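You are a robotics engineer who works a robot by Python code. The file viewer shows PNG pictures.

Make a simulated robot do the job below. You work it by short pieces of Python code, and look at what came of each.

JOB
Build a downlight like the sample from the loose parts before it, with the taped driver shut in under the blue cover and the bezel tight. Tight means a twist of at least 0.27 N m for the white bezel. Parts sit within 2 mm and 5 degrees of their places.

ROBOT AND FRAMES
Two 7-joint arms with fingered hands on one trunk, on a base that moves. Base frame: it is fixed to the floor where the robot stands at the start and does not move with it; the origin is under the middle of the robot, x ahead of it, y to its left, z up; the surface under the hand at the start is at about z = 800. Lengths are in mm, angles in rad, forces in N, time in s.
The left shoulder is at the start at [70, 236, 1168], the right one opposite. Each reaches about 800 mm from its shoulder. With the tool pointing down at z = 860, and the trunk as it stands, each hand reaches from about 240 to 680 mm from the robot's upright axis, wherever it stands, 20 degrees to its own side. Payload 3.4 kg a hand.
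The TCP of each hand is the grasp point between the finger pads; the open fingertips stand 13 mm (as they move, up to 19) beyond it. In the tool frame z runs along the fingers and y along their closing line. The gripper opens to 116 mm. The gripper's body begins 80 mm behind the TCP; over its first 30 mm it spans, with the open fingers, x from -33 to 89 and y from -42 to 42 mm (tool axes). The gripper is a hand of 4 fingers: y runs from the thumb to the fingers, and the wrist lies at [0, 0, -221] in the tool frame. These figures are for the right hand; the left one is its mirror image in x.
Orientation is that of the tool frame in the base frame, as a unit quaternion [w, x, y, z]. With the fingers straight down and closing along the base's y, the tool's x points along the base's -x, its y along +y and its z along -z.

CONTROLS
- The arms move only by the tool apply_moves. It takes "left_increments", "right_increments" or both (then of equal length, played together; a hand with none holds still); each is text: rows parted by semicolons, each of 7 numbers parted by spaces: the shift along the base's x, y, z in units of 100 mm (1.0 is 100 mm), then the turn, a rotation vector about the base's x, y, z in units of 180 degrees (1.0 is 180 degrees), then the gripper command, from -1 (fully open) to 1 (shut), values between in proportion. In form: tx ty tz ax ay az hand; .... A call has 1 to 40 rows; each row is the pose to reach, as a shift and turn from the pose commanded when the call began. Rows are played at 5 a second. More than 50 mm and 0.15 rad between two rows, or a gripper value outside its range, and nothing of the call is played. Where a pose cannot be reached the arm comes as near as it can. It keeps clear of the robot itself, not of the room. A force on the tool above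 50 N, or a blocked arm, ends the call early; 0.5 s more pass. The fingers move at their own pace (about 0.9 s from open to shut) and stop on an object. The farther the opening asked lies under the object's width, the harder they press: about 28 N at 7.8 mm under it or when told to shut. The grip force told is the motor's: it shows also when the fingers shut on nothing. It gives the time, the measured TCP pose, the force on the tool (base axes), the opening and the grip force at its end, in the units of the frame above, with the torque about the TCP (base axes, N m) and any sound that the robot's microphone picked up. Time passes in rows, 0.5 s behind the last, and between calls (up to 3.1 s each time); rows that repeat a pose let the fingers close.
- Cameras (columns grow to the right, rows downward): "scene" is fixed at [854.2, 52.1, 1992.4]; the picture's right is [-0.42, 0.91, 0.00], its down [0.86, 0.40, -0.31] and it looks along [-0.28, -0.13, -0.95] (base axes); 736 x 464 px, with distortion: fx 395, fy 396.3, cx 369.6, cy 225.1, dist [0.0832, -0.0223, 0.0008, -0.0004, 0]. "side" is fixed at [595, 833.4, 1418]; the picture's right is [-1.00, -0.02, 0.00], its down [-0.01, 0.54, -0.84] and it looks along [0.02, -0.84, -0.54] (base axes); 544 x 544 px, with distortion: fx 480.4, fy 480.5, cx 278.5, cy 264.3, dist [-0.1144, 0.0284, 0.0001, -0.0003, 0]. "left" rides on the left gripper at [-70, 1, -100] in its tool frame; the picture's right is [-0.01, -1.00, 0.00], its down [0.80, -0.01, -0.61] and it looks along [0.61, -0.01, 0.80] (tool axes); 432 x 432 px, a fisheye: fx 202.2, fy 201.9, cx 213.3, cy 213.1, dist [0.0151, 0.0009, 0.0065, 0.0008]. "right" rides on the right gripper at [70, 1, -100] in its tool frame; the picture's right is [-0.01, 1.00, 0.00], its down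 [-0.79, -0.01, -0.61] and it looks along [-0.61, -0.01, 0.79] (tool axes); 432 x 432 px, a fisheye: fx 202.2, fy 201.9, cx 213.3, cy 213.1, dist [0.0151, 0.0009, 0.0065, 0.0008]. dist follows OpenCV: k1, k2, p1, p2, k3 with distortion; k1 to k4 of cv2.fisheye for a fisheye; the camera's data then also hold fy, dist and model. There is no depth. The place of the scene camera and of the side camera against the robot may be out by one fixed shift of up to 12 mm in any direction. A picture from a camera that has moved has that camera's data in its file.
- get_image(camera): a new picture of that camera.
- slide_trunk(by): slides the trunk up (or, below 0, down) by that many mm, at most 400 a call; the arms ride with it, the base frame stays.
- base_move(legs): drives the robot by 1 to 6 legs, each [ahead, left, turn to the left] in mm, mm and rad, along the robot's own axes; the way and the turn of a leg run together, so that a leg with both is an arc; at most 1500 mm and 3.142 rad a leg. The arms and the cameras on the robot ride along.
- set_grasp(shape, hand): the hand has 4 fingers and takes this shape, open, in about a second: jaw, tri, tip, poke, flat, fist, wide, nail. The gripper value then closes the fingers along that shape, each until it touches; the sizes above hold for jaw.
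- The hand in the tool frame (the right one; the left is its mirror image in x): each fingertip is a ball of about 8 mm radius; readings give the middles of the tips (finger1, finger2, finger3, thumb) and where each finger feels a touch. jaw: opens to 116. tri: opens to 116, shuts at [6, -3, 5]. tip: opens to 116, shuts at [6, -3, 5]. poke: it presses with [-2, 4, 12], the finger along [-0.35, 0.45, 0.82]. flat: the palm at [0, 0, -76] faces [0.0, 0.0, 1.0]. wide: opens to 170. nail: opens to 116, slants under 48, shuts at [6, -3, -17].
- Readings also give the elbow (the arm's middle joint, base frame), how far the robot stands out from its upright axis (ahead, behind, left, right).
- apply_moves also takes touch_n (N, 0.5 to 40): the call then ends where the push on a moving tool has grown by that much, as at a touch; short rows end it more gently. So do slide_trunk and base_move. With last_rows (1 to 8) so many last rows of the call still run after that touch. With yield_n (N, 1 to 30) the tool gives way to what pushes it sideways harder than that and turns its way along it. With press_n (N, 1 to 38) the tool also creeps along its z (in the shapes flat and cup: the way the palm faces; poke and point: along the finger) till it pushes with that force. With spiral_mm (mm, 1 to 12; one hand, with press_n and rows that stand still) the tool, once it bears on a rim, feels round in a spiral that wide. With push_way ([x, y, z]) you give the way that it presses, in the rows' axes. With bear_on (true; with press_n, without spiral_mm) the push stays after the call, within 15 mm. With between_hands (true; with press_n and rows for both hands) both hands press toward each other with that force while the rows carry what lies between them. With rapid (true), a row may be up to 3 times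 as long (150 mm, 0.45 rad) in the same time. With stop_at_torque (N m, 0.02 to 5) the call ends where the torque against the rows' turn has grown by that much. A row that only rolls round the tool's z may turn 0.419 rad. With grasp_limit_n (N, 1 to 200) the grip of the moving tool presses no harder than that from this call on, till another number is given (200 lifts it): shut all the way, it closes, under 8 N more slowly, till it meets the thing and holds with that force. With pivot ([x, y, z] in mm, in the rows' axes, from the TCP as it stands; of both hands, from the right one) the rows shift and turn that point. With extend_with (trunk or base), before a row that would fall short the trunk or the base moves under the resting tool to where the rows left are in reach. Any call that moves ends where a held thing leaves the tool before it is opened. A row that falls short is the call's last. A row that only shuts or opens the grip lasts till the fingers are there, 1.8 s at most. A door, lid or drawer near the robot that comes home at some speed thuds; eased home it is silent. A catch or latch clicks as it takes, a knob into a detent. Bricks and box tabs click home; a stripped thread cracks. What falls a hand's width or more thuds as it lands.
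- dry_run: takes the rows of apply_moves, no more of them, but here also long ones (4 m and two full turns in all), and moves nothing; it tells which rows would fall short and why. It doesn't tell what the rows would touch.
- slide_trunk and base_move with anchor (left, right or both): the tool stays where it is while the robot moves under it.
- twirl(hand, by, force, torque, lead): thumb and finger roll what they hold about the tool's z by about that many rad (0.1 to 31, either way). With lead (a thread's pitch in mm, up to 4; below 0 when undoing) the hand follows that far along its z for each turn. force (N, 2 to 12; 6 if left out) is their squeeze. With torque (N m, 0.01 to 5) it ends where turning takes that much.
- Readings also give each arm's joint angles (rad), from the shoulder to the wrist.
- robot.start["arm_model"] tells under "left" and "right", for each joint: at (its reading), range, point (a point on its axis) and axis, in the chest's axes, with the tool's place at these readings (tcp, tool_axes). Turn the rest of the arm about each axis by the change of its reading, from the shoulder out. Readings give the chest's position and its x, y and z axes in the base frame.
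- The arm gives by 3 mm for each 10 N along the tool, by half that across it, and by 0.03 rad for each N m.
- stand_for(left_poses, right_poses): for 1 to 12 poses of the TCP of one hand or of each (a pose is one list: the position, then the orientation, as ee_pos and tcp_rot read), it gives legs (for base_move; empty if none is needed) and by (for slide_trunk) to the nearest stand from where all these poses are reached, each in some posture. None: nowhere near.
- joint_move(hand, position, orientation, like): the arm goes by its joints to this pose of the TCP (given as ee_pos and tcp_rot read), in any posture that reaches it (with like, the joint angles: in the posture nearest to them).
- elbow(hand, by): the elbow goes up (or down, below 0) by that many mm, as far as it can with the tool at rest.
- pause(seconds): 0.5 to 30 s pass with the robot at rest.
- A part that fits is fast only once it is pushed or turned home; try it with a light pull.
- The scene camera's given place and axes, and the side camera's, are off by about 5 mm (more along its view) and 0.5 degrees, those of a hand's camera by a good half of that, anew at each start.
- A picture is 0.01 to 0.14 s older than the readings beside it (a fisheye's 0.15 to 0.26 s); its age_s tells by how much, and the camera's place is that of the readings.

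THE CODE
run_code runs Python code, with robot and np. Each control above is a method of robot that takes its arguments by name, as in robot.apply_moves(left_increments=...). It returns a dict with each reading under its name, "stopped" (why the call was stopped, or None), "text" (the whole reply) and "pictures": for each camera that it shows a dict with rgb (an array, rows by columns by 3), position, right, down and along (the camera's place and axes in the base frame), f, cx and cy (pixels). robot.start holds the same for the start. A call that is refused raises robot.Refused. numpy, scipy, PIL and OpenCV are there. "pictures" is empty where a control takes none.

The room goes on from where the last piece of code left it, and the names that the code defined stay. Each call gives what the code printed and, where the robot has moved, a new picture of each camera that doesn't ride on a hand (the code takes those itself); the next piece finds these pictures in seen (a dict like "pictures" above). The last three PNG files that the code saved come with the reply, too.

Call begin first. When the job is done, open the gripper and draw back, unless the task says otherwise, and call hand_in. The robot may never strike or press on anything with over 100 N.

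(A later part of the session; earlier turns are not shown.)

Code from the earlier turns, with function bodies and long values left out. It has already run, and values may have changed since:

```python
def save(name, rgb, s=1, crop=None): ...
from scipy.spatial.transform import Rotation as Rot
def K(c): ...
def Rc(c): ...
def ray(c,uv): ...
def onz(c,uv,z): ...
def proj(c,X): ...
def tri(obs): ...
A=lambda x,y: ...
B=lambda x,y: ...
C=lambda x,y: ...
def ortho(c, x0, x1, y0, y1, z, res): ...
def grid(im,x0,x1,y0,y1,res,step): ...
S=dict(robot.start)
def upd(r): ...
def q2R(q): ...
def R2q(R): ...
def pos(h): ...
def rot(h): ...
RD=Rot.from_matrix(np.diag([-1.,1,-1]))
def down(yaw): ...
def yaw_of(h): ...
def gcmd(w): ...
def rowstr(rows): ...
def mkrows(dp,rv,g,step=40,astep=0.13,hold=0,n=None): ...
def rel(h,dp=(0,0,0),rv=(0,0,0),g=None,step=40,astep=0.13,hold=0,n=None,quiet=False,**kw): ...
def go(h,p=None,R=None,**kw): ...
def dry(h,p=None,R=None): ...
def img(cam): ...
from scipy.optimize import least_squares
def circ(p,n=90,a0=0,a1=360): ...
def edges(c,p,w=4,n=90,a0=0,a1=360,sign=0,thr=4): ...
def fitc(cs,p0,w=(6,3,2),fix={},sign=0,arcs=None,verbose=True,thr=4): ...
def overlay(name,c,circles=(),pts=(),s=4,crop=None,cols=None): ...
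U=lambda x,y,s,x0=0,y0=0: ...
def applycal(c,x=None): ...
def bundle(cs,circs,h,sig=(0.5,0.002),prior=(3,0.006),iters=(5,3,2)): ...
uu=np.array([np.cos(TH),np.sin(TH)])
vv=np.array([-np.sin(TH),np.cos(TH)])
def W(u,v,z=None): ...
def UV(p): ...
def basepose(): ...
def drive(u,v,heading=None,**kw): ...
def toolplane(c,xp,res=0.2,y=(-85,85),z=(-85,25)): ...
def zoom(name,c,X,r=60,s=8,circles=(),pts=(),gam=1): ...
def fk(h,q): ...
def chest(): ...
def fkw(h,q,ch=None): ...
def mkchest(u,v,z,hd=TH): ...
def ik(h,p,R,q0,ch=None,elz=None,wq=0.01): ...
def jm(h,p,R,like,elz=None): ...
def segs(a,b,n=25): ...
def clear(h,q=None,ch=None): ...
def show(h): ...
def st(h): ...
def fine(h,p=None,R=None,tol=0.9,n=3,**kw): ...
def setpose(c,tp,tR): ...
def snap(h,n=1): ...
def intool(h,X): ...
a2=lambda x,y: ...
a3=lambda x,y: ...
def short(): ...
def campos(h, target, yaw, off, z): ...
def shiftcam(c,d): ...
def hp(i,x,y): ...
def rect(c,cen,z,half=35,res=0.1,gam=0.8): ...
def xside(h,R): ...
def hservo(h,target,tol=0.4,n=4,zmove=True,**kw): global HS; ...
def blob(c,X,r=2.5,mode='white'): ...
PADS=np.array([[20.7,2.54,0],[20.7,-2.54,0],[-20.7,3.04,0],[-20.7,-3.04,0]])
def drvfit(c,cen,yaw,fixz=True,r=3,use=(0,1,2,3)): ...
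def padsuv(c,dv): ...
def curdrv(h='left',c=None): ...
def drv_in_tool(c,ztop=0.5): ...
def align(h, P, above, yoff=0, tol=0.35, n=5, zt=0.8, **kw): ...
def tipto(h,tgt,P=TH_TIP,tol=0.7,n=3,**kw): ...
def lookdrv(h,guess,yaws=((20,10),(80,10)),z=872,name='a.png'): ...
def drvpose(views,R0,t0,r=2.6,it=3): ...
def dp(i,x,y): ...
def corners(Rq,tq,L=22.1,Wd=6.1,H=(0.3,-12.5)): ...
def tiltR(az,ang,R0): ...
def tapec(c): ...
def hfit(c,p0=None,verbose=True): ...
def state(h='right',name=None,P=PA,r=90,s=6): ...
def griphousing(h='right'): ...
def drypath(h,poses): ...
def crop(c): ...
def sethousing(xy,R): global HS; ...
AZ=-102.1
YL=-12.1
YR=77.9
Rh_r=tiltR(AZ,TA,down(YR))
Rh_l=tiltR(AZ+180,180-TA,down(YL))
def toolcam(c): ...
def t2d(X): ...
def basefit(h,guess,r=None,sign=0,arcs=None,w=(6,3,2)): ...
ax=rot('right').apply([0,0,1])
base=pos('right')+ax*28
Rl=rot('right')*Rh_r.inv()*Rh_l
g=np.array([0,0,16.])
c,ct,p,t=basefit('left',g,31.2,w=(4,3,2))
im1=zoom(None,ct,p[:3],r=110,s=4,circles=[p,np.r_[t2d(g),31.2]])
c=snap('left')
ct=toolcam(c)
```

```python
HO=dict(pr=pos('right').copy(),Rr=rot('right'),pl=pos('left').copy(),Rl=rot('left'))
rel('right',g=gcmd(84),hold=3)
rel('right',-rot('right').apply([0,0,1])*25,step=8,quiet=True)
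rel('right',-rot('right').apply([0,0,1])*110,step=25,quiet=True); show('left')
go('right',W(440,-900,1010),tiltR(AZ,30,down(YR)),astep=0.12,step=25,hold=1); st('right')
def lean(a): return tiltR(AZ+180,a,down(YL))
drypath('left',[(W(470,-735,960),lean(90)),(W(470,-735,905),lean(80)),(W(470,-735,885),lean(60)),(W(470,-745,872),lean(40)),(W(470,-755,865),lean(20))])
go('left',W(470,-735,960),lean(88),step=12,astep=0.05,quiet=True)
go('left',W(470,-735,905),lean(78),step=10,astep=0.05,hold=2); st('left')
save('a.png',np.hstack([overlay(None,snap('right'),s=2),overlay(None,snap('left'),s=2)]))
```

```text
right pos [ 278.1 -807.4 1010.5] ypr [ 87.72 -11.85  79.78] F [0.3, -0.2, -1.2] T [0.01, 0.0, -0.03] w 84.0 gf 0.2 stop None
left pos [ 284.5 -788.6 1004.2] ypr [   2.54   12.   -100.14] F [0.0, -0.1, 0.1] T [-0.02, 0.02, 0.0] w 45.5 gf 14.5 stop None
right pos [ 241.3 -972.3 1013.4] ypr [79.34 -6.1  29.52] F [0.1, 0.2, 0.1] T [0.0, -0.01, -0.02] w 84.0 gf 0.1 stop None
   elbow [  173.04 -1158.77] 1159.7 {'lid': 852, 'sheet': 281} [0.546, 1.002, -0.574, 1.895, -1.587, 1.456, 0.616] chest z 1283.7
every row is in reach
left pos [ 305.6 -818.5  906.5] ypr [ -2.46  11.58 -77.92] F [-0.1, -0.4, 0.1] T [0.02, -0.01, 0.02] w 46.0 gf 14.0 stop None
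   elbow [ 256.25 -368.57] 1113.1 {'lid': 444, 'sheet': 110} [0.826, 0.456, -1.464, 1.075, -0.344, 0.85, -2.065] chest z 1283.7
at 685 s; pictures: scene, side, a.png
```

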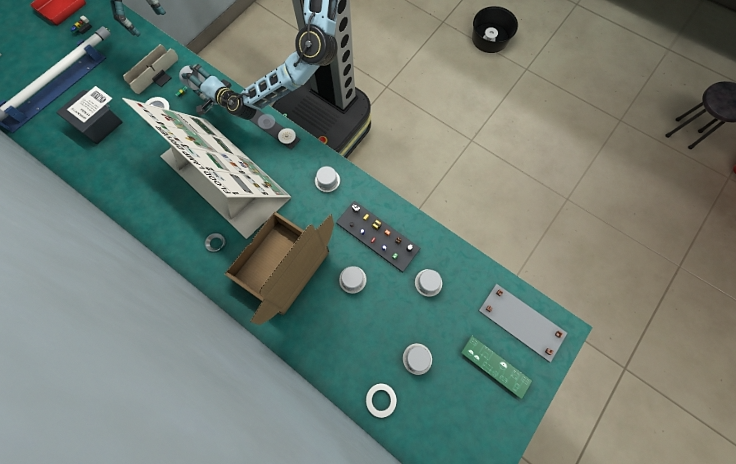

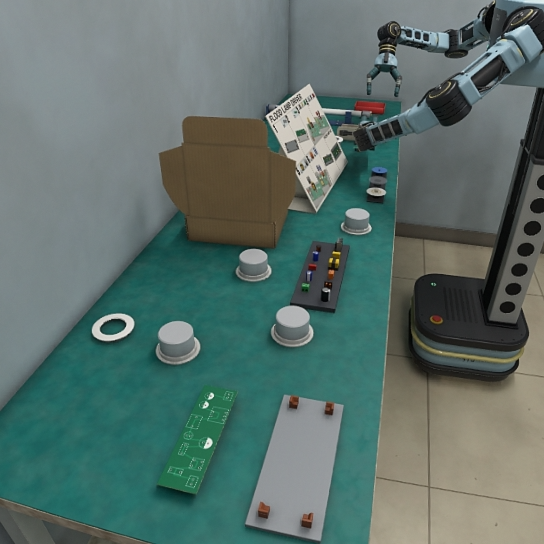

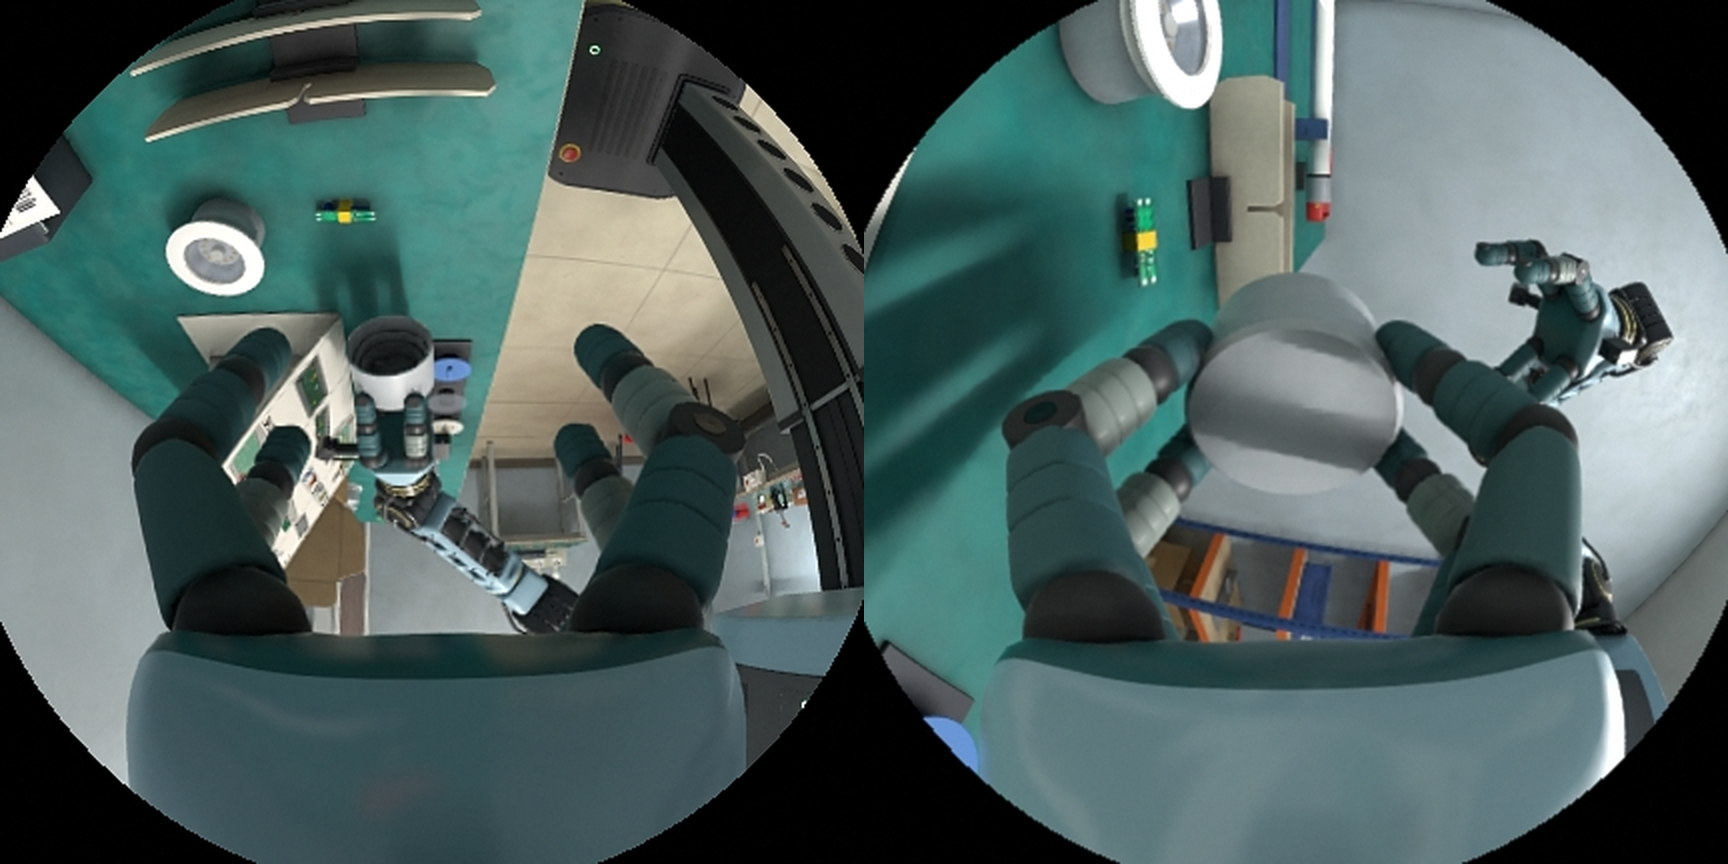

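```python
c=snap('right'); DP=onz(c,np.array([345/2,212/2]),812); print('driver',DP,UV(DP))
go('left',W(450,-725,970),lean(88),step=20,astep=0.08,quiet=True)
go('left',HO['pl'],HO['Rl'],step=20,astep=0.08,hold=2)
ax=HO['Rr'].apply([0,0,1])
go('right',HO['pr']-ax*130,HO['Rr'],astep=0.12,step=25,quiet=True)
go('right',HO['pr']-ax*40,HO['Rr'],step=20,hold=2)
def rimtool(h,guess):
    c=snap(h); ct=toolcam(c); p=hfit(ct,np.r_[t2d(guess),32.5]); return c,ct,p,RD.inv().apply(p[:3])
c,ct,p,t=rimtool('right',[0,0,28]); print(t)
save('a.png',zoom(None,ct,p[:3],r=90,s=6,circles=[p,np.r_[t2d([0,0,28]),32.5]]))
```

```text
driver [ 319.52 -908.65  812.  ] [ 502.89 -821.49]
left pos [ 286.3 -791.4 1003.5] ypr [   2.39   12.18 -100.13] F [-0.6, 0.4, -0.7] T [0.04, 0.03, -0.02] w 45.6 gf 13.1 stop None
right pos [ 270.9 -843.4 1018.3] ypr [ 87.95 -11.87  79.81] F [0.6, -0.4, 0.4] T [-0.01, -0.01, 0.0] w 84.0 gf 0.1 stop None
fit [ -1.2   -1.58 -22.31  32.5 ] med px [0.32] [49]
[ 1.2  -1.58 22.31]
None origin 123 92 scale 6
at 692 s; pictures: scene, side, a.png
```

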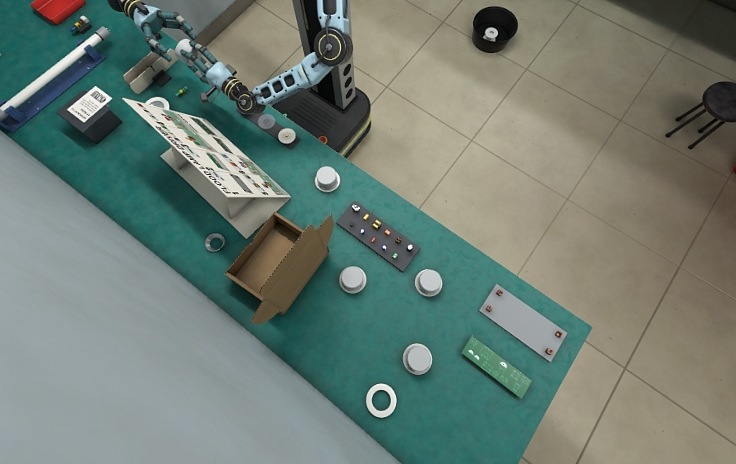

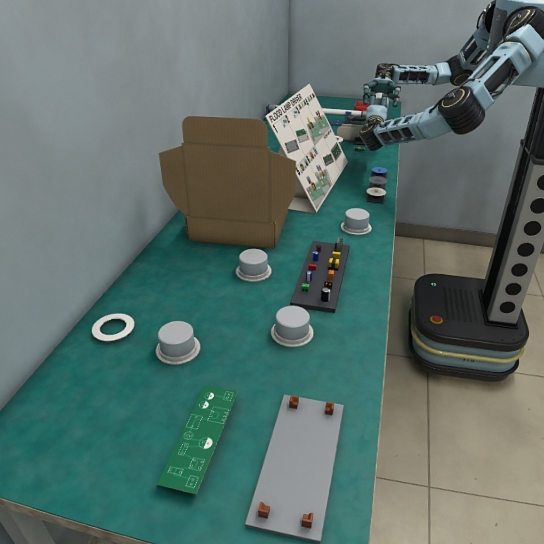

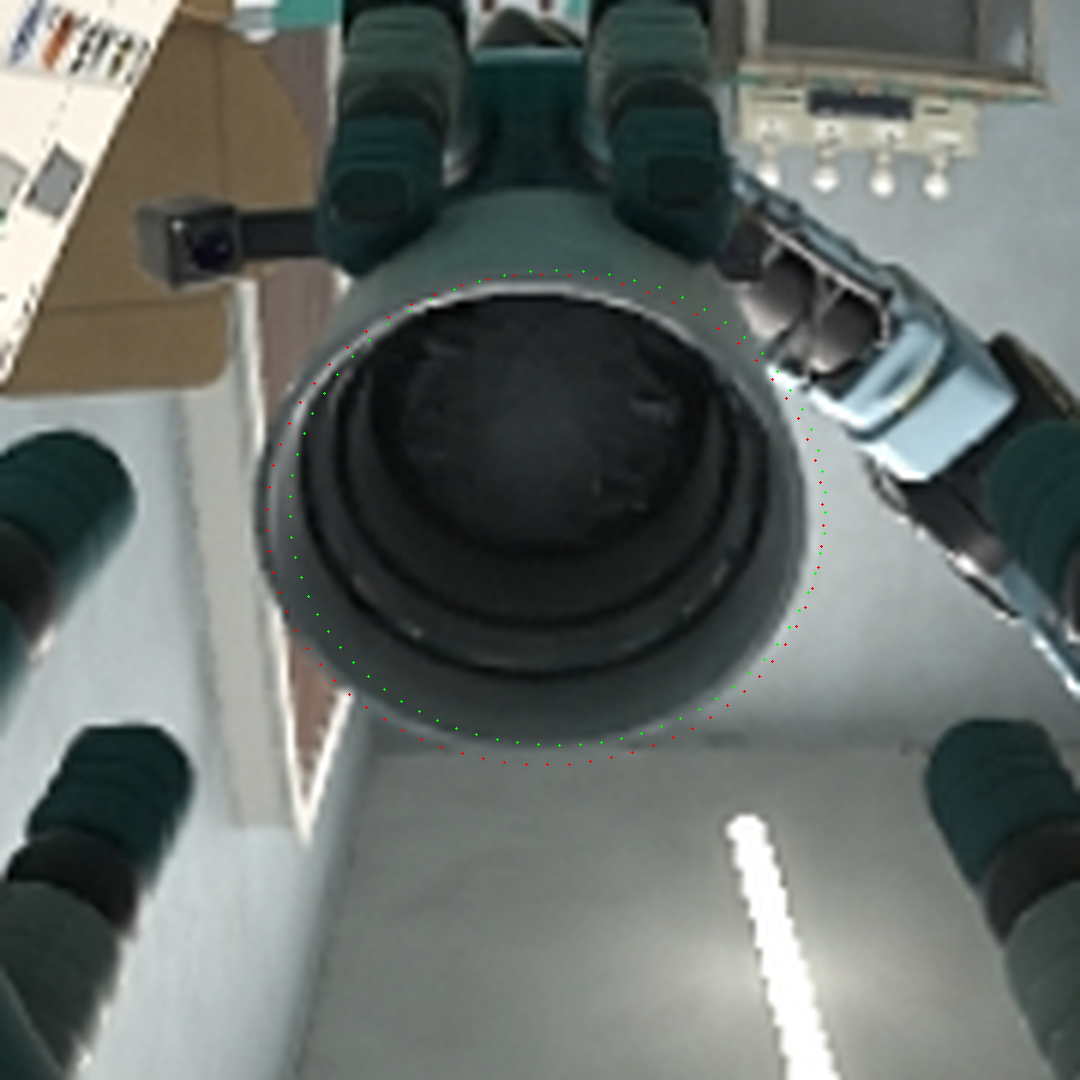

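```python
rel('right',rot('right').apply([1.5,-2.6,12]),step=8,quiet=True)
rel('right',rot('right').apply([0,0,23]),step=4,hold=2,touch_n=3)
print(pos('right')-pos('left'),HO['pr']-HO['pl'])
c=snap('right'); ct=toolcam(c); save('a.png',zoom(None,ct,t2d([0,0,-12]),r=110,s=4,circles=[np.r_[t2d([0,0.3,-12]),32.5]]))
if not S.get('stopped') and np.linalg.norm(pos('right')-pos('left')-HO['pr']+HO['pl'])<3.5:
    rel('right',g=gcmd(62),hold=2,quiet=True)
    rel('right',g=1,hold=3,grasp_limit_n=14); print(S.get('right_touch')); show('left')
```

```text
right pos [ 279.  -812.3 1009.9] ypr [ 88.08 -11.76  79.82] F [-0.6, -0.3, -0.1] T [0.0, 0.03, -0.02] w 84.0 gf 0.0 stop None
[ -7.4 -21.8   6.1] [ -6.2 -18.9   5.5]
None origin 106 103 scale 4
right pos [ 278.9 -812.  1009.9] ypr [ 88.01 -11.92  79.87] F [0.3, 0.8, -0.8] T [0.03, 0.03, 0.01] w 48.1 gf 14.4 stop None
[[17.2, 25.5, 3.4], [-16.1, 23.6, 3.8], [-15.7, -25.8, 4.9], [16.2, -29.2, 3.0]]
left pos [ 286.4 -790.9 1003.9] ypr [   2.4    12.18 -100.22] F [-0.5, -0.9, -1.1] T [-0.04, 0.01, 0.0] w 45.3 gf 14.2 stop None
at 699 s; pictures: scene, side, a.png
```

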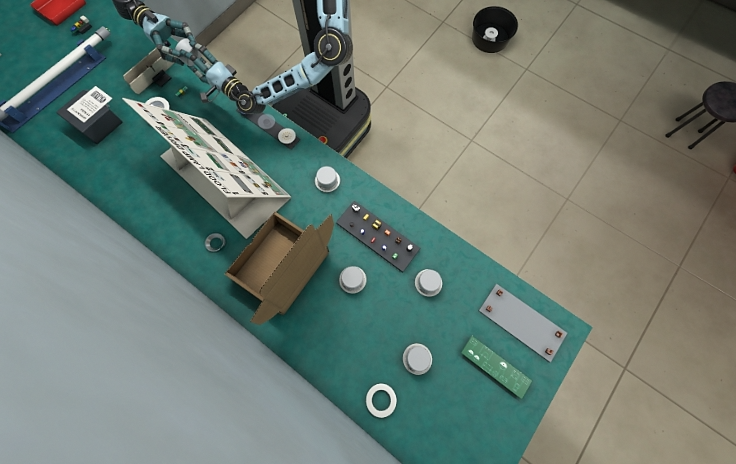

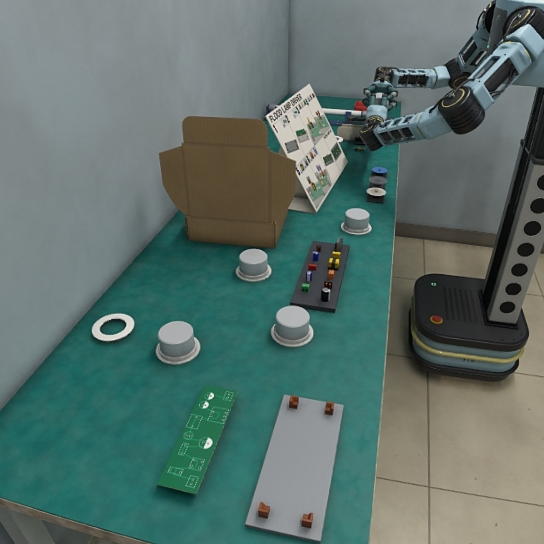

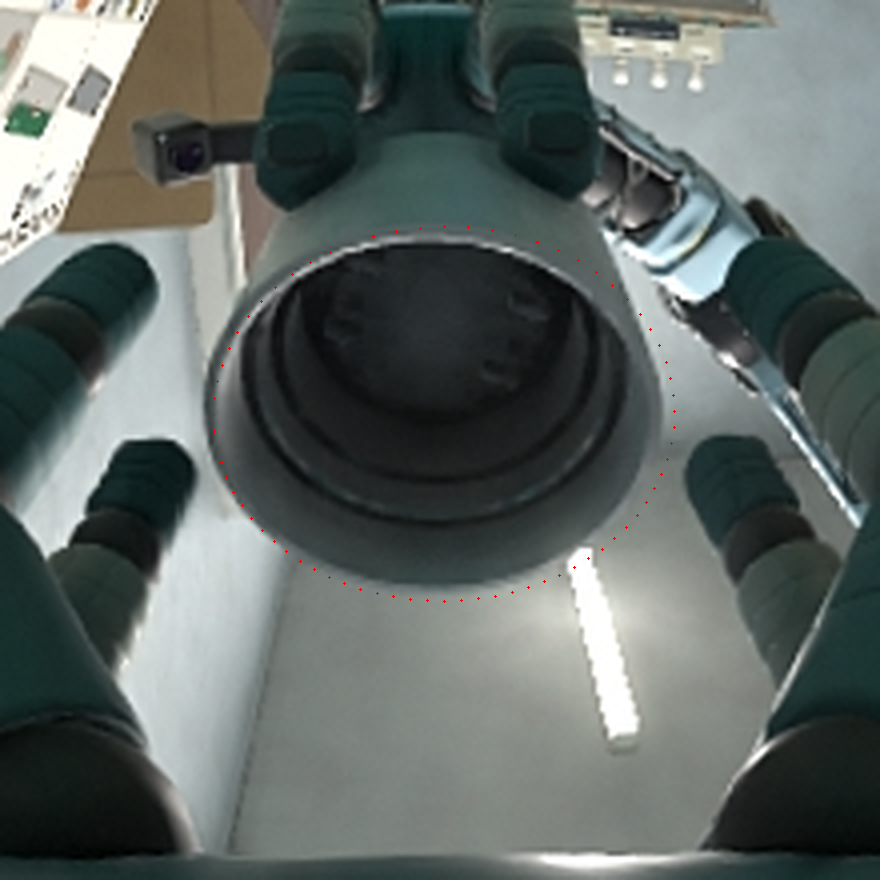

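```python
rel('left',g=gcmd(84),hold=3)
rel('left',-rot('left').apply([0,0,1])*25,step=8,quiet=True)
rel('left',-rot('left').apply([0,0,1])*120+[0,0,20],step=25,quiet=True); show('right')
go('left',W(410,-480,1040),lean(45),step=25,astep=0.12,quiet=True)
go('left',W(390,-460,1040),down(YL),step=25,astep=0.12,quiet=True); st('left')
go('right',W(430,-740,980),tiltR(AZ,35,down(YR)),astep=0.1,step=20,quiet=True)
go('right',W(425,-735,920),down(95.4),astep=0.1,step=20,hold=1)
sethousing(W(425,-735),down(95.4))
c=snap('right',2); HS=hfit(c); save('a.png',overlay(None,c,s=2)); print(UV(HS))
```

```text
left pos [ 286.4 -790.6 1004. ] ypr [   2.39   12.18 -100.13] F [-0.3, 1.2, -0.2] T [0.01, -0.02, -0.01] w 85.8 gf 0.0 stop None
right pos [ 279.  -812.  1009.7] ypr [ 88.01 -11.81  79.76] F [0.0, 0.1, -0.2] T [-0.02, 0.0, 0.02] w 48.1 gf 13.6 stop None
   elbow [ 193.18 -223.68] 1260.8 {'lid': 446, 'sheet': 313} [1.339, 1.166, -1.396, 2.162, -1.669, 1.585, -0.588] chest z 1285.8
right pos [ 261.2 -805.7  920.7] ypr [95.27  0.23 -0.25] F [-0.2, -0.5, 0.2] T [0.01, 0.03, -0.01] w 48.0 gf 13.9 stop None
right pos [ 260.7 -808.9  828.3] ypr [95.19 -0.01 -0.16] F [-0.6, -1.1, 0.3] T [0.02, -0.03, -0.04] w 48.7 gf 13.8 stop stopped in row 9 (right hand): the force on the tool changed by as much as was asked; the commanded pose now lies on the row's line, as far along as the tool got
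fit [ 261.9  -809.67  839.56   32.5 ] med px [0.11] [89]
[ 425.8  -736.78]
at 722 s; pictures: scene, side, a.png
```

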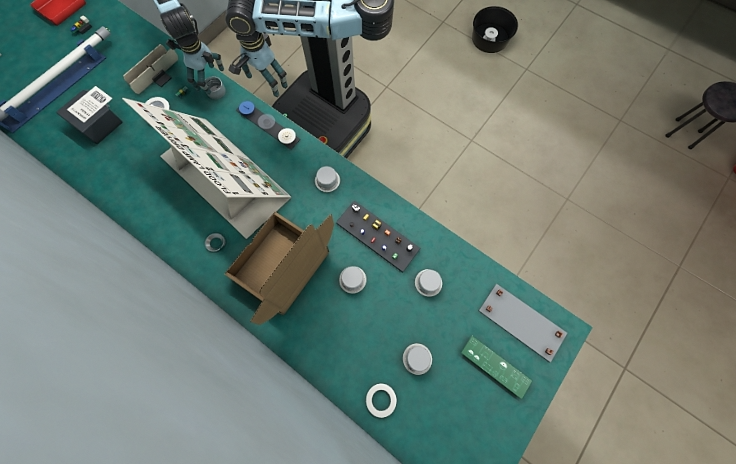

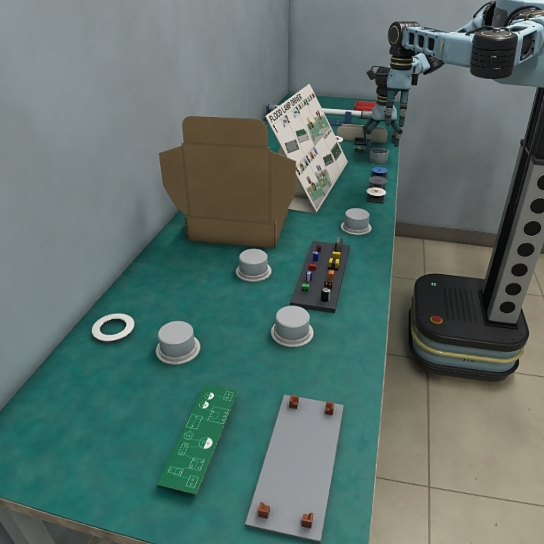

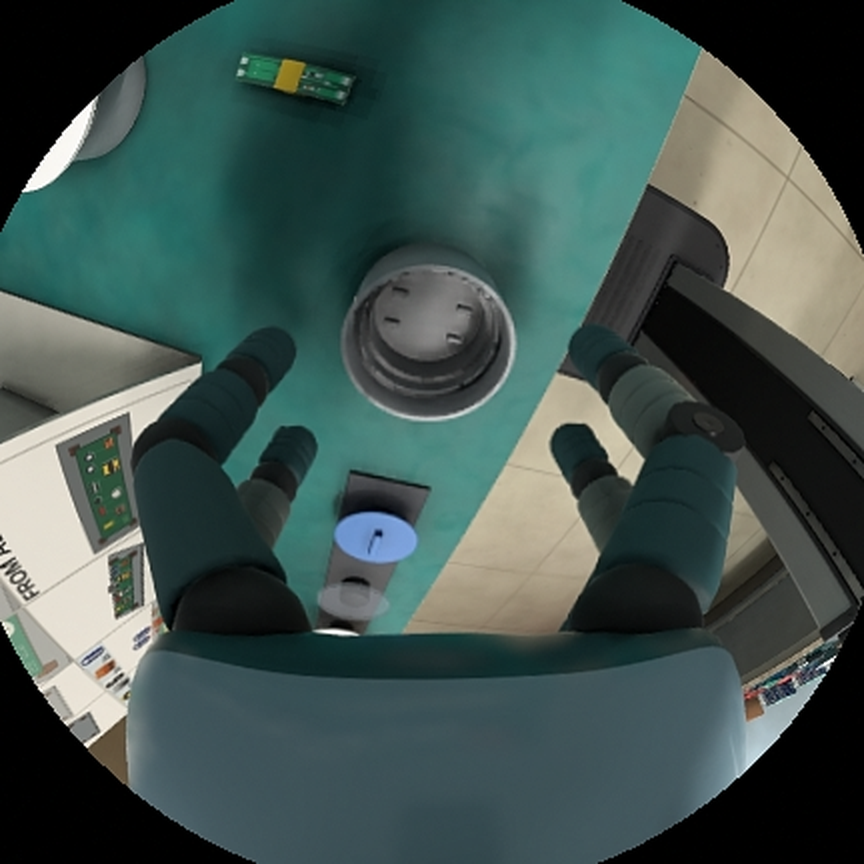

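```python
print(PADS)
RV=[]
for yw,off in((130,55),(168,60),(168,30)):
    go('right',campos('right',HS,yw,off,868),down(yw),step=25,astep=0.14,hold=3,quiet=True)
    c=snap('right',3); c['hs']=hfit(c,verbose=False); print(c['hs'],yaw_of('right')); RV.append(shiftcam(c,c['hs'][:3]))
save('a.png',np.hstack([rect(c,[0,0],-36,half=30,res=0.1) for c in RV]))
go('right',np.r_[DP[:2]-uu*19,870],down(168),step=25,g=gcmd(30),quiet=True)
go('right',np.r_[DP[:2]-uu*19,840],down(168),step=15,hold=3)
c=snap('right',2); save('b.png',zoom(None,c,DP,r=60,s=8,gam=0.8,pts=Rot.from_euler('z',-12,degrees=True).apply(PADS)+DP))
```

```text
[[ 20.7    2.54   0.  ]
 [ 20.7   -2.54   0.  ]
 [-20.7    3.04   0.  ]
 [-20.7   -3.04   0.  ]]
[ 262.27 -810.13  839.75   32.5 ] [130.1    0.15  -0.06]
[ 261.47 -811.1   838.97   32.5 ] [168.18   0.2    0.25]
[ 261.41 -810.61  840.68   32.5 ] [168.18   0.2    0.25]
right pos [ 301.3 -906.3  840.1] ypr [168.18  -0.34  -0.04] F [0.0, -0.3, 0.4] T [-0.01, -0.02, 0.0] w 30.9 gf 0.0 stop None
None origin 153 96 scale 8
at 729 s; pictures: scene, side, a.png, b.png
```

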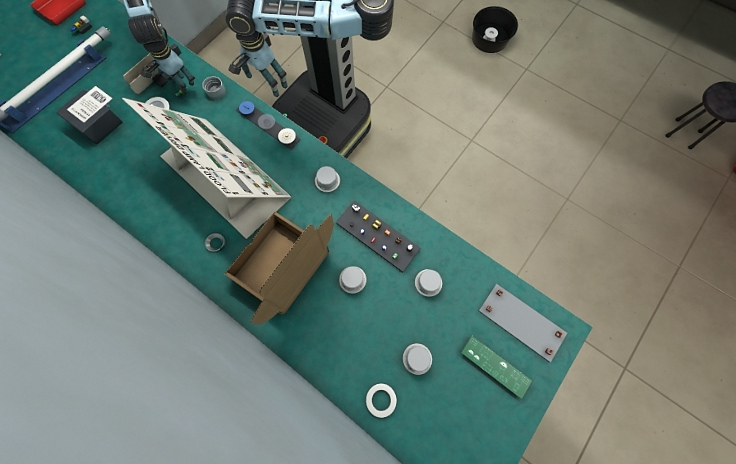

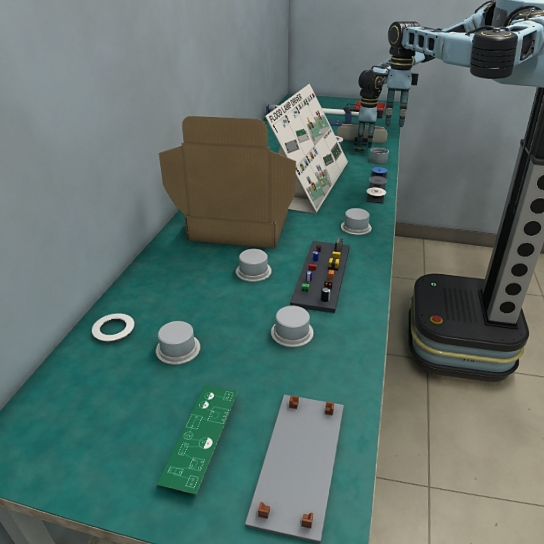

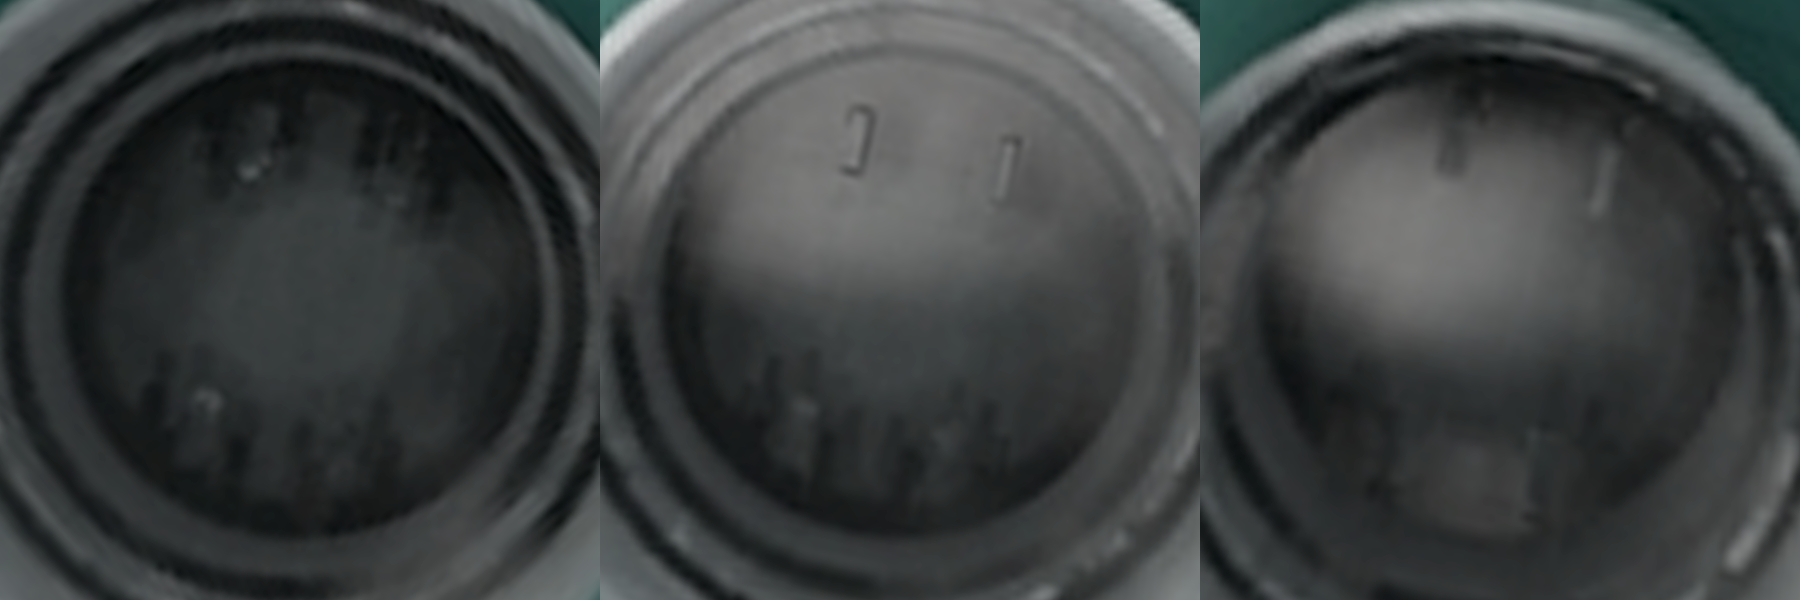

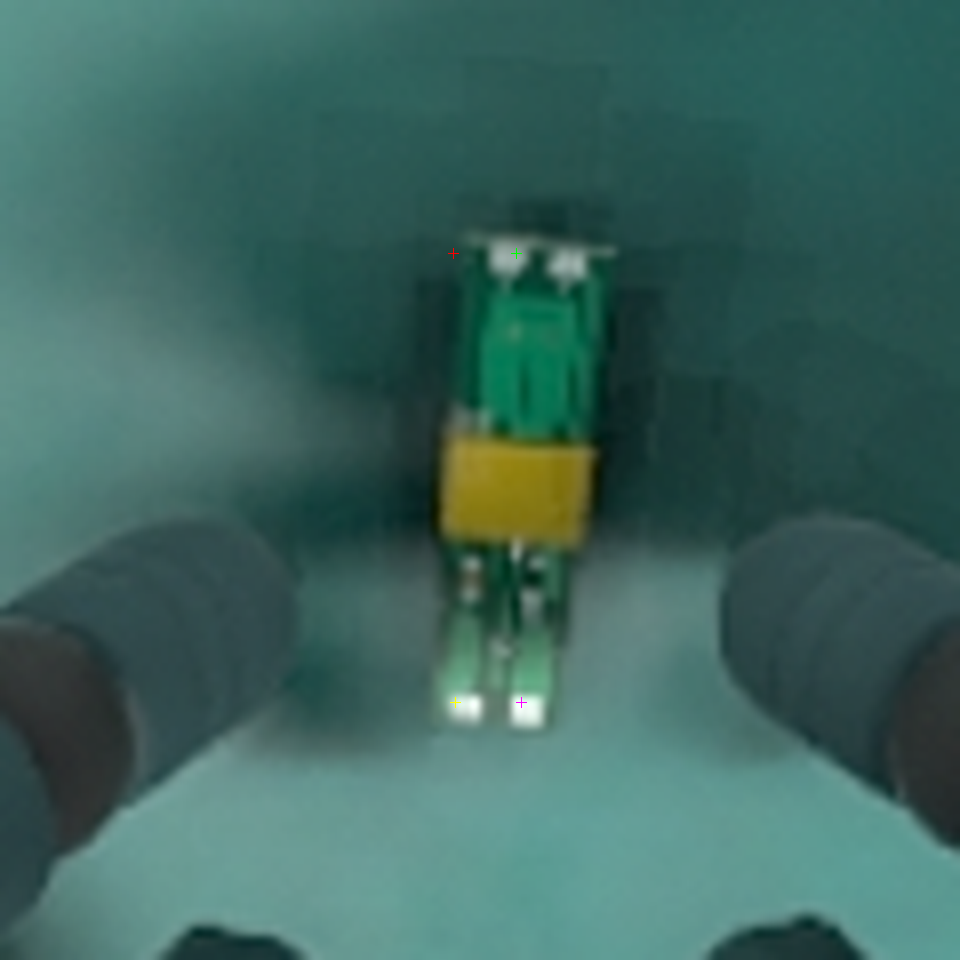

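```python
SLOT=-11.8
def dfit(c,cen,yaw,fixz=True,r=3.2,verbose=False):
    x=np.r_[cen,yaw].astype(float)
    def model(x): return Rot.from_euler('z',x[3],degrees=True).apply(PADS)+x[:3]
    for it in range(2):
        uv=np.array([blob(c,X,r) for X in model(x)])
        fr=[0,1,3] if fixz else [0,1,2,3]
        def res(y):
            z=x.copy(); z[fr]=y; return (proj(c,model(z))-uv).ravel()
        r_=least_squares(res,x[fr]); x[fr]=r_.x
    if verbose or abs(r_.fun).max()>0.7: print('driver',x,'res',r_.fun.round(2))
    return x
D=dfit(c,np.r_[DP[:2]-vv*2,812.5],-17,fixz=False,verbose=True)
def dservo(D,xo,h,tol=0.35,n=4,yo=0.3,ztol=0.5,**kw):
    # driver top centre at tool (19+xo, yo, 5+h)
    for i in range(n+1):
        c=snap('right'); D=dfit(c,D[:3],D[3],fixz=False)
        t=intool('right',D[:3]); e=t-[19+xo,yo,5+h]; dy=(D[3]+180-yaw_of('right')[0]+180)%360-180
        print('  driver in tool',t,'dyaw %.1f'%dy,'D',D)
        if (np.linalg.norm(e[:2])<tol and abs(e[2])<ztol and abs(dy)<0.7) or i==n: break
        d=rot('right').apply(e); Rn=down(yaw_of('right')[0]+dy)
        rv=(Rn*rot('right').inv()).as_rotvec() if abs(dy)>=0.7 else np.zeros(3)
        a=rot('right').apply([19+xo,yo,5+h]); d=d+a-Rot.from_rotvec(rv).apply(a)
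        r=rel('right',d,rv,step=4,hold=2,quiet=True,**kw)
        if r['stopped']: show('right'); break
    return c,D
c,D=dservo(D,1.2,13,n=2)
c,D=dservo(D,1.2,3,n=3)
save('b.png',zoom(None,c,D[:3],r=60,s=8,gam=0.8,pts=Rot.from_euler('z',D[3],degrees=True).apply(PADS)+D[:3])); show('right'); print(S['right_fingertips'])
```

```text
driver [ 318.42 -911.02  811.87  -16.86] res [-0.16  0.16  0.16 -0.05 -0.64 -0.14  0.64  0.02]
  driver in tool [17.56  1.13 28.31] dyaw -5.0 D [ 318.43 -911.02  811.89  -16.86]
  driver in tool [20.    0.84 16.42] dyaw -0.1 D [ 317.89 -910.49  813.18  -17.  ]
  driver in tool [20.06  0.13 18.01] dyaw 0.1 D [ 318.3  -909.93  814.23  -16.74]
  driver in tool [20.05  0.14 18.03] dyaw 0.1 D [ 318.29 -909.93  814.21  -16.74]
  driver in tool [19.93  0.26  8.09] dyaw -0.3 D [ 318.4  -910.41  813.51  -17.13]
None origin 156 106 scale 8
right pos [ 299.4 -904.4  821.6] ypr [163.2   0.   -0. ] F [-0.6, 0.0, 0.3] T [-0.01, -0.02, -0.02] w 30.9 gf 0.0 stop None
[[18.8, 22.7, 3.8], [-19.1, 23.6, 5.0], [-18.6, -22.5, 4.1], [18.7, -22.8, 4.5]]
at 732 s; pictures: scene, side, b.png
```

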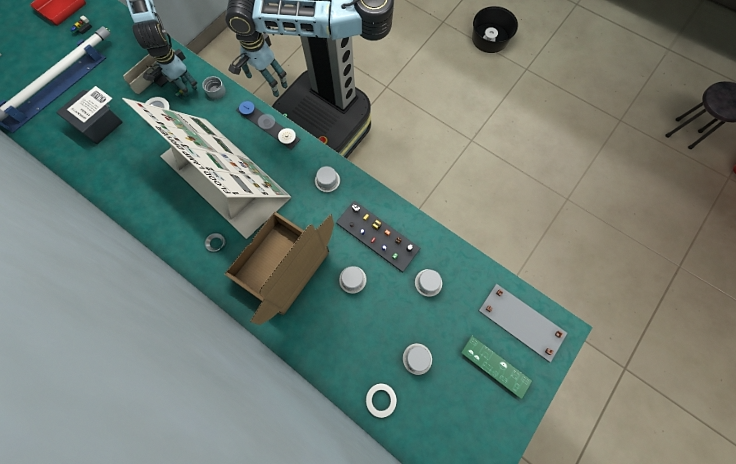

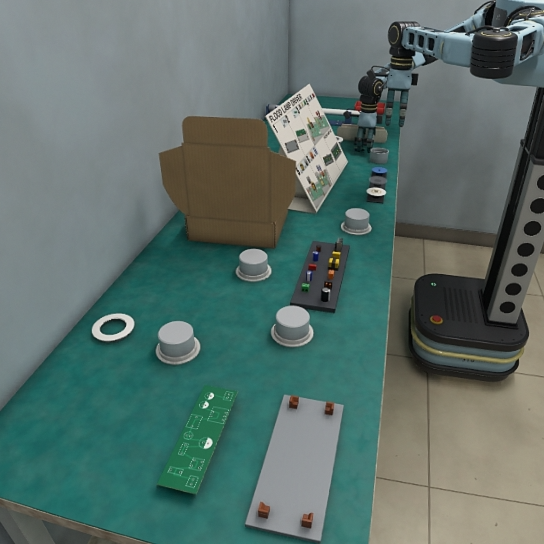

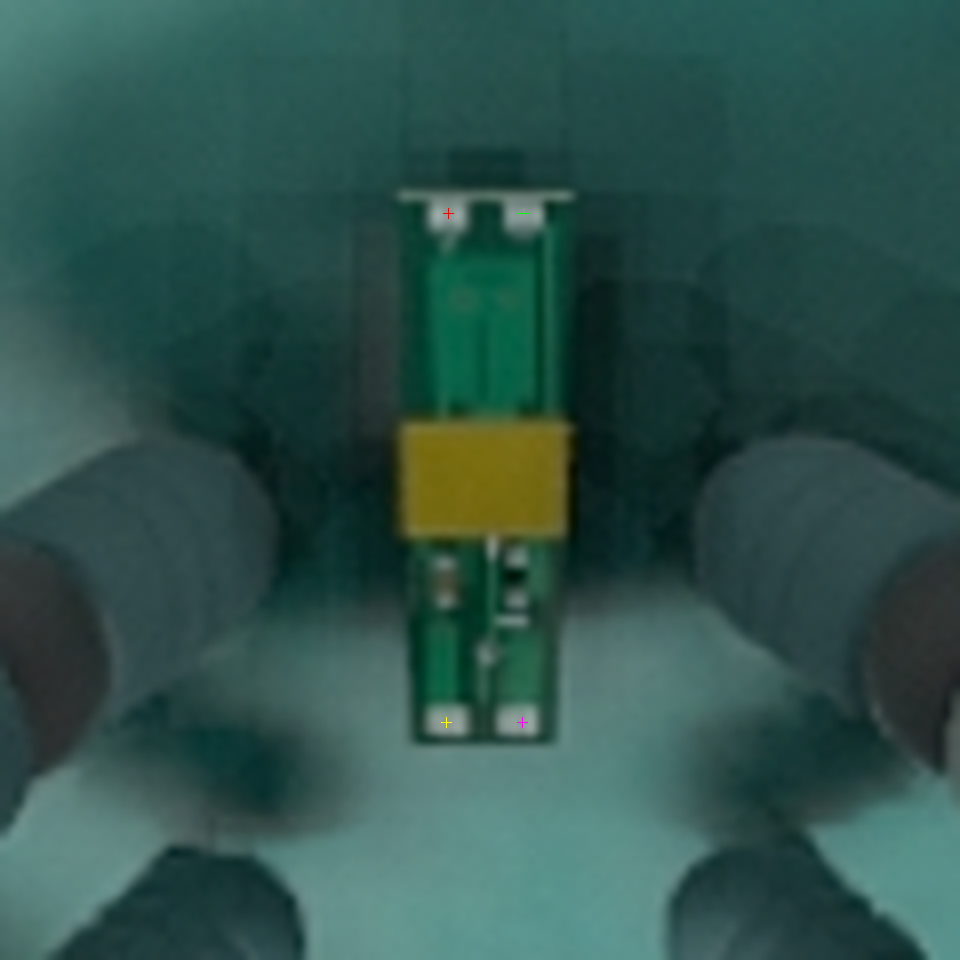

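```python
def dtool(c,guess=(20,0.3,8),r=3.4):
    ct=toolcam(c); x=dfit(ct,t2d(guess),180,fixz=False,r=r); t=RD.inv().apply(x[:3]); return np.r_[t,x[3]-180]
def dcrop(c): return overlay(None,dict(c,rgb=(255*(c['rgb']/255.)**0.7).astype(np.uint8)),s=6,crop=(165,115,265,235))
rel('right',g=gcmd(18),hold=2,quiet=True)
rel('right',g=1,hold=4,grasp_limit_n=5); print(S.get('right_touch'),S['right_fingertips'])
c1=snap('right'); print(dtool(c1))
rel('right',[0,0,11],step=3,hold=2); print(S.get('right_touch'),S['right_fingertips'])
c2=snap('right'); print(dtool(c2))
upd(robot.pause(seconds=5)); c3=snap('right'); print(dtool(c3),S.get('right_touch'))
save('a.png',np.hstack([dcrop(c) for c in(c1,c2,c3)]))
```

```text
right pos [ 299.1 -903.1  824.2] ypr [163.09  -0.34  -0.05] F [0.7, 0.0, 5.5] T [-0.03, -0.12, -0.03] w 0.3 gf 4.9 stop None
[[19.2, 4.0, 9.0], None, None, [18.3, -3.0, 7.7]] [[19.0, 5.9, 3.2], [-19.5, 5.4, 3.5], [-18.7, -6.7, 3.6], [19.2, -6.5, 4.0]]
[19.85  0.9  10.45 -0.2 ]
right pos [ 299.3 -902.6  827.1] ypr [163.2   -0.11  -0.02] F [-0.8, -0.4, 0.2] T [0.02, 0.01, -0.03] w 0.0 gf 4.8 stop stopped in row 5 (right hand): the held thing left the tool; the commanded pose is now the measured one
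[[19.2, 4.0, 9.0], None, None, [18.3, -3.0, 7.7]] [[18.4, 6.0, 3.7], [-19.5, 5.4, 3.5], [-18.7, -6.7, 3.6], [19.3, -5.8, 3.7]]
[19.99  0.82 15.47  0.09]
[20.26  0.88 14.46  0.19] [[19.2, 4.0, 9.0], None, None, [18.3, -3.0, 7.7]]
at 741 s; pictures: scene, side, a.png
```

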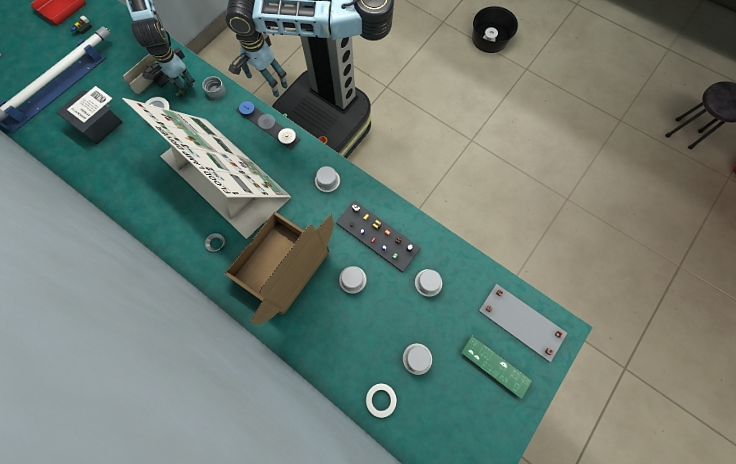

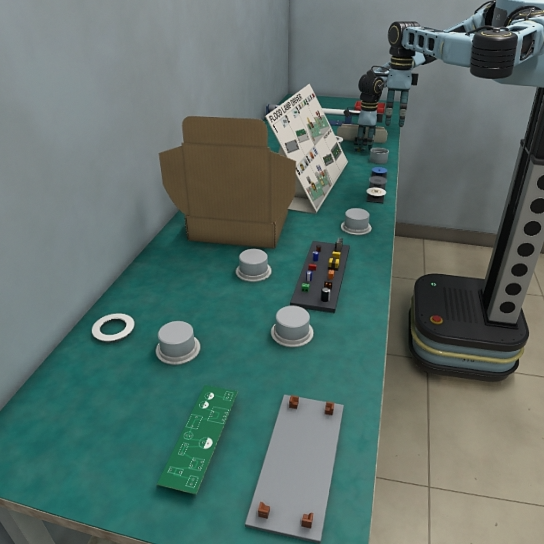

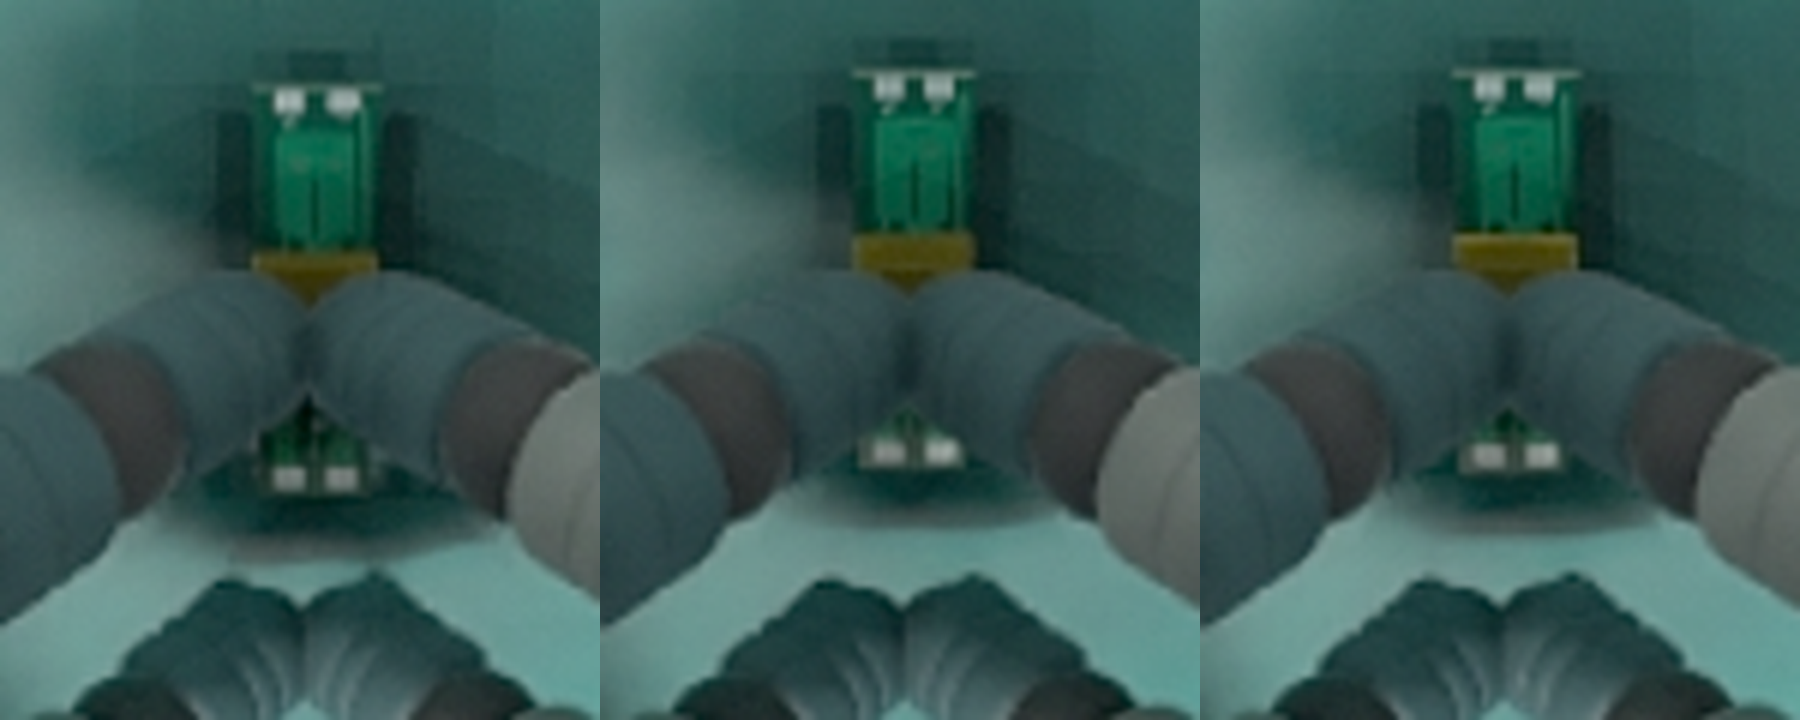

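```python
def dgrip(h,xo=1.2,lim=5):
    global D
    rel('right',g=gcmd(24),hold=2,quiet=True)
    c,D=dservo(D,xo,h,n=4)
    rel('right',g=1,hold=5,grasp_limit_n=lim); print(S.get('right_touch'),S['right_fingertips'])
    c1=snap('right'); print(dtool(c1,(19+xo,0.3,5+h))); return c1
c1=dgrip(0.5)
rel('right',[0,0,11],step=3,hold=2); print(S.get('right_touch'),S['right_fingertips'])
c2=snap('right'); print(dtool(c2))
upd(robot.pause(seconds=5)); c3=snap('right'); print(dtool(c3),S.get('right_touch'))
save('a.png',np.hstack([dcrop(c) for c in(c1,c2,c3)]))
```

```text
driver in tool [20.24  0.86 14.44] dyaw 0.1 D [ 318.25 -909.17  812.6   -16.65]
  driver in tool [20.44  0.24  5.86] dyaw -0.4 D [ 318.81 -910.04  813.48  -17.16]
right pos [ 299.4 -904.1  819.6] ypr [163.2   -0.11  -0.02] F [-0.3, -0.9, 0.5] T [-0.01, 0.0, 0.01] w 4.6 gf 4.5 stop None
[[19.4, 6.8, 6.0], None, None, [18.9, -5.3, 5.0]] [[19.1, 13.6, 5.1], [-19.5, 5.8, 4.1], [-19.0, -6.3, 4.4], [18.8, -10.0, 4.5]]
[19.96  1.55  5.55 -0.2 ]
right pos [ 298.9 -903.4  826.9] ypr [163.2   -0.11  -0.02] F [-0.2, 0.8, -1.0] T [0.01, 0.03, -0.01] w 0.0 gf 5.3 stop stopped in row 6 (right hand): the held thing left the tool; the commanded pose is now the measured one
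[[19.4, 6.8, 6.0], None, None, [18.9, -5.3, 5.0]] [[18.2, 6.2, 4.3], [-19.0, 7.1, 5.8], [-19.1, -7.2, 5.5], [19.5, -4.9, 5.2]]
driver [-22.53  -0.05   9.54 177.92] res [-1.13  1.08  1.26 -0.72 -1.45 -0.03  1.3  -0.39]
[22.53 -0.05 -9.54 -2.08]
driver [-21.71   0.25   8.64 175.88] res [-2.74 -0.08  2.73  0.61 -0.88 -0.13  0.9  -0.51]
[21.71  0.25 -8.64 -4.12] [[19.4, 6.8, 6.0], None, None, [18.9, -5.3, 5.0]]
at 752 s; pictures: scene, side, a.png
```

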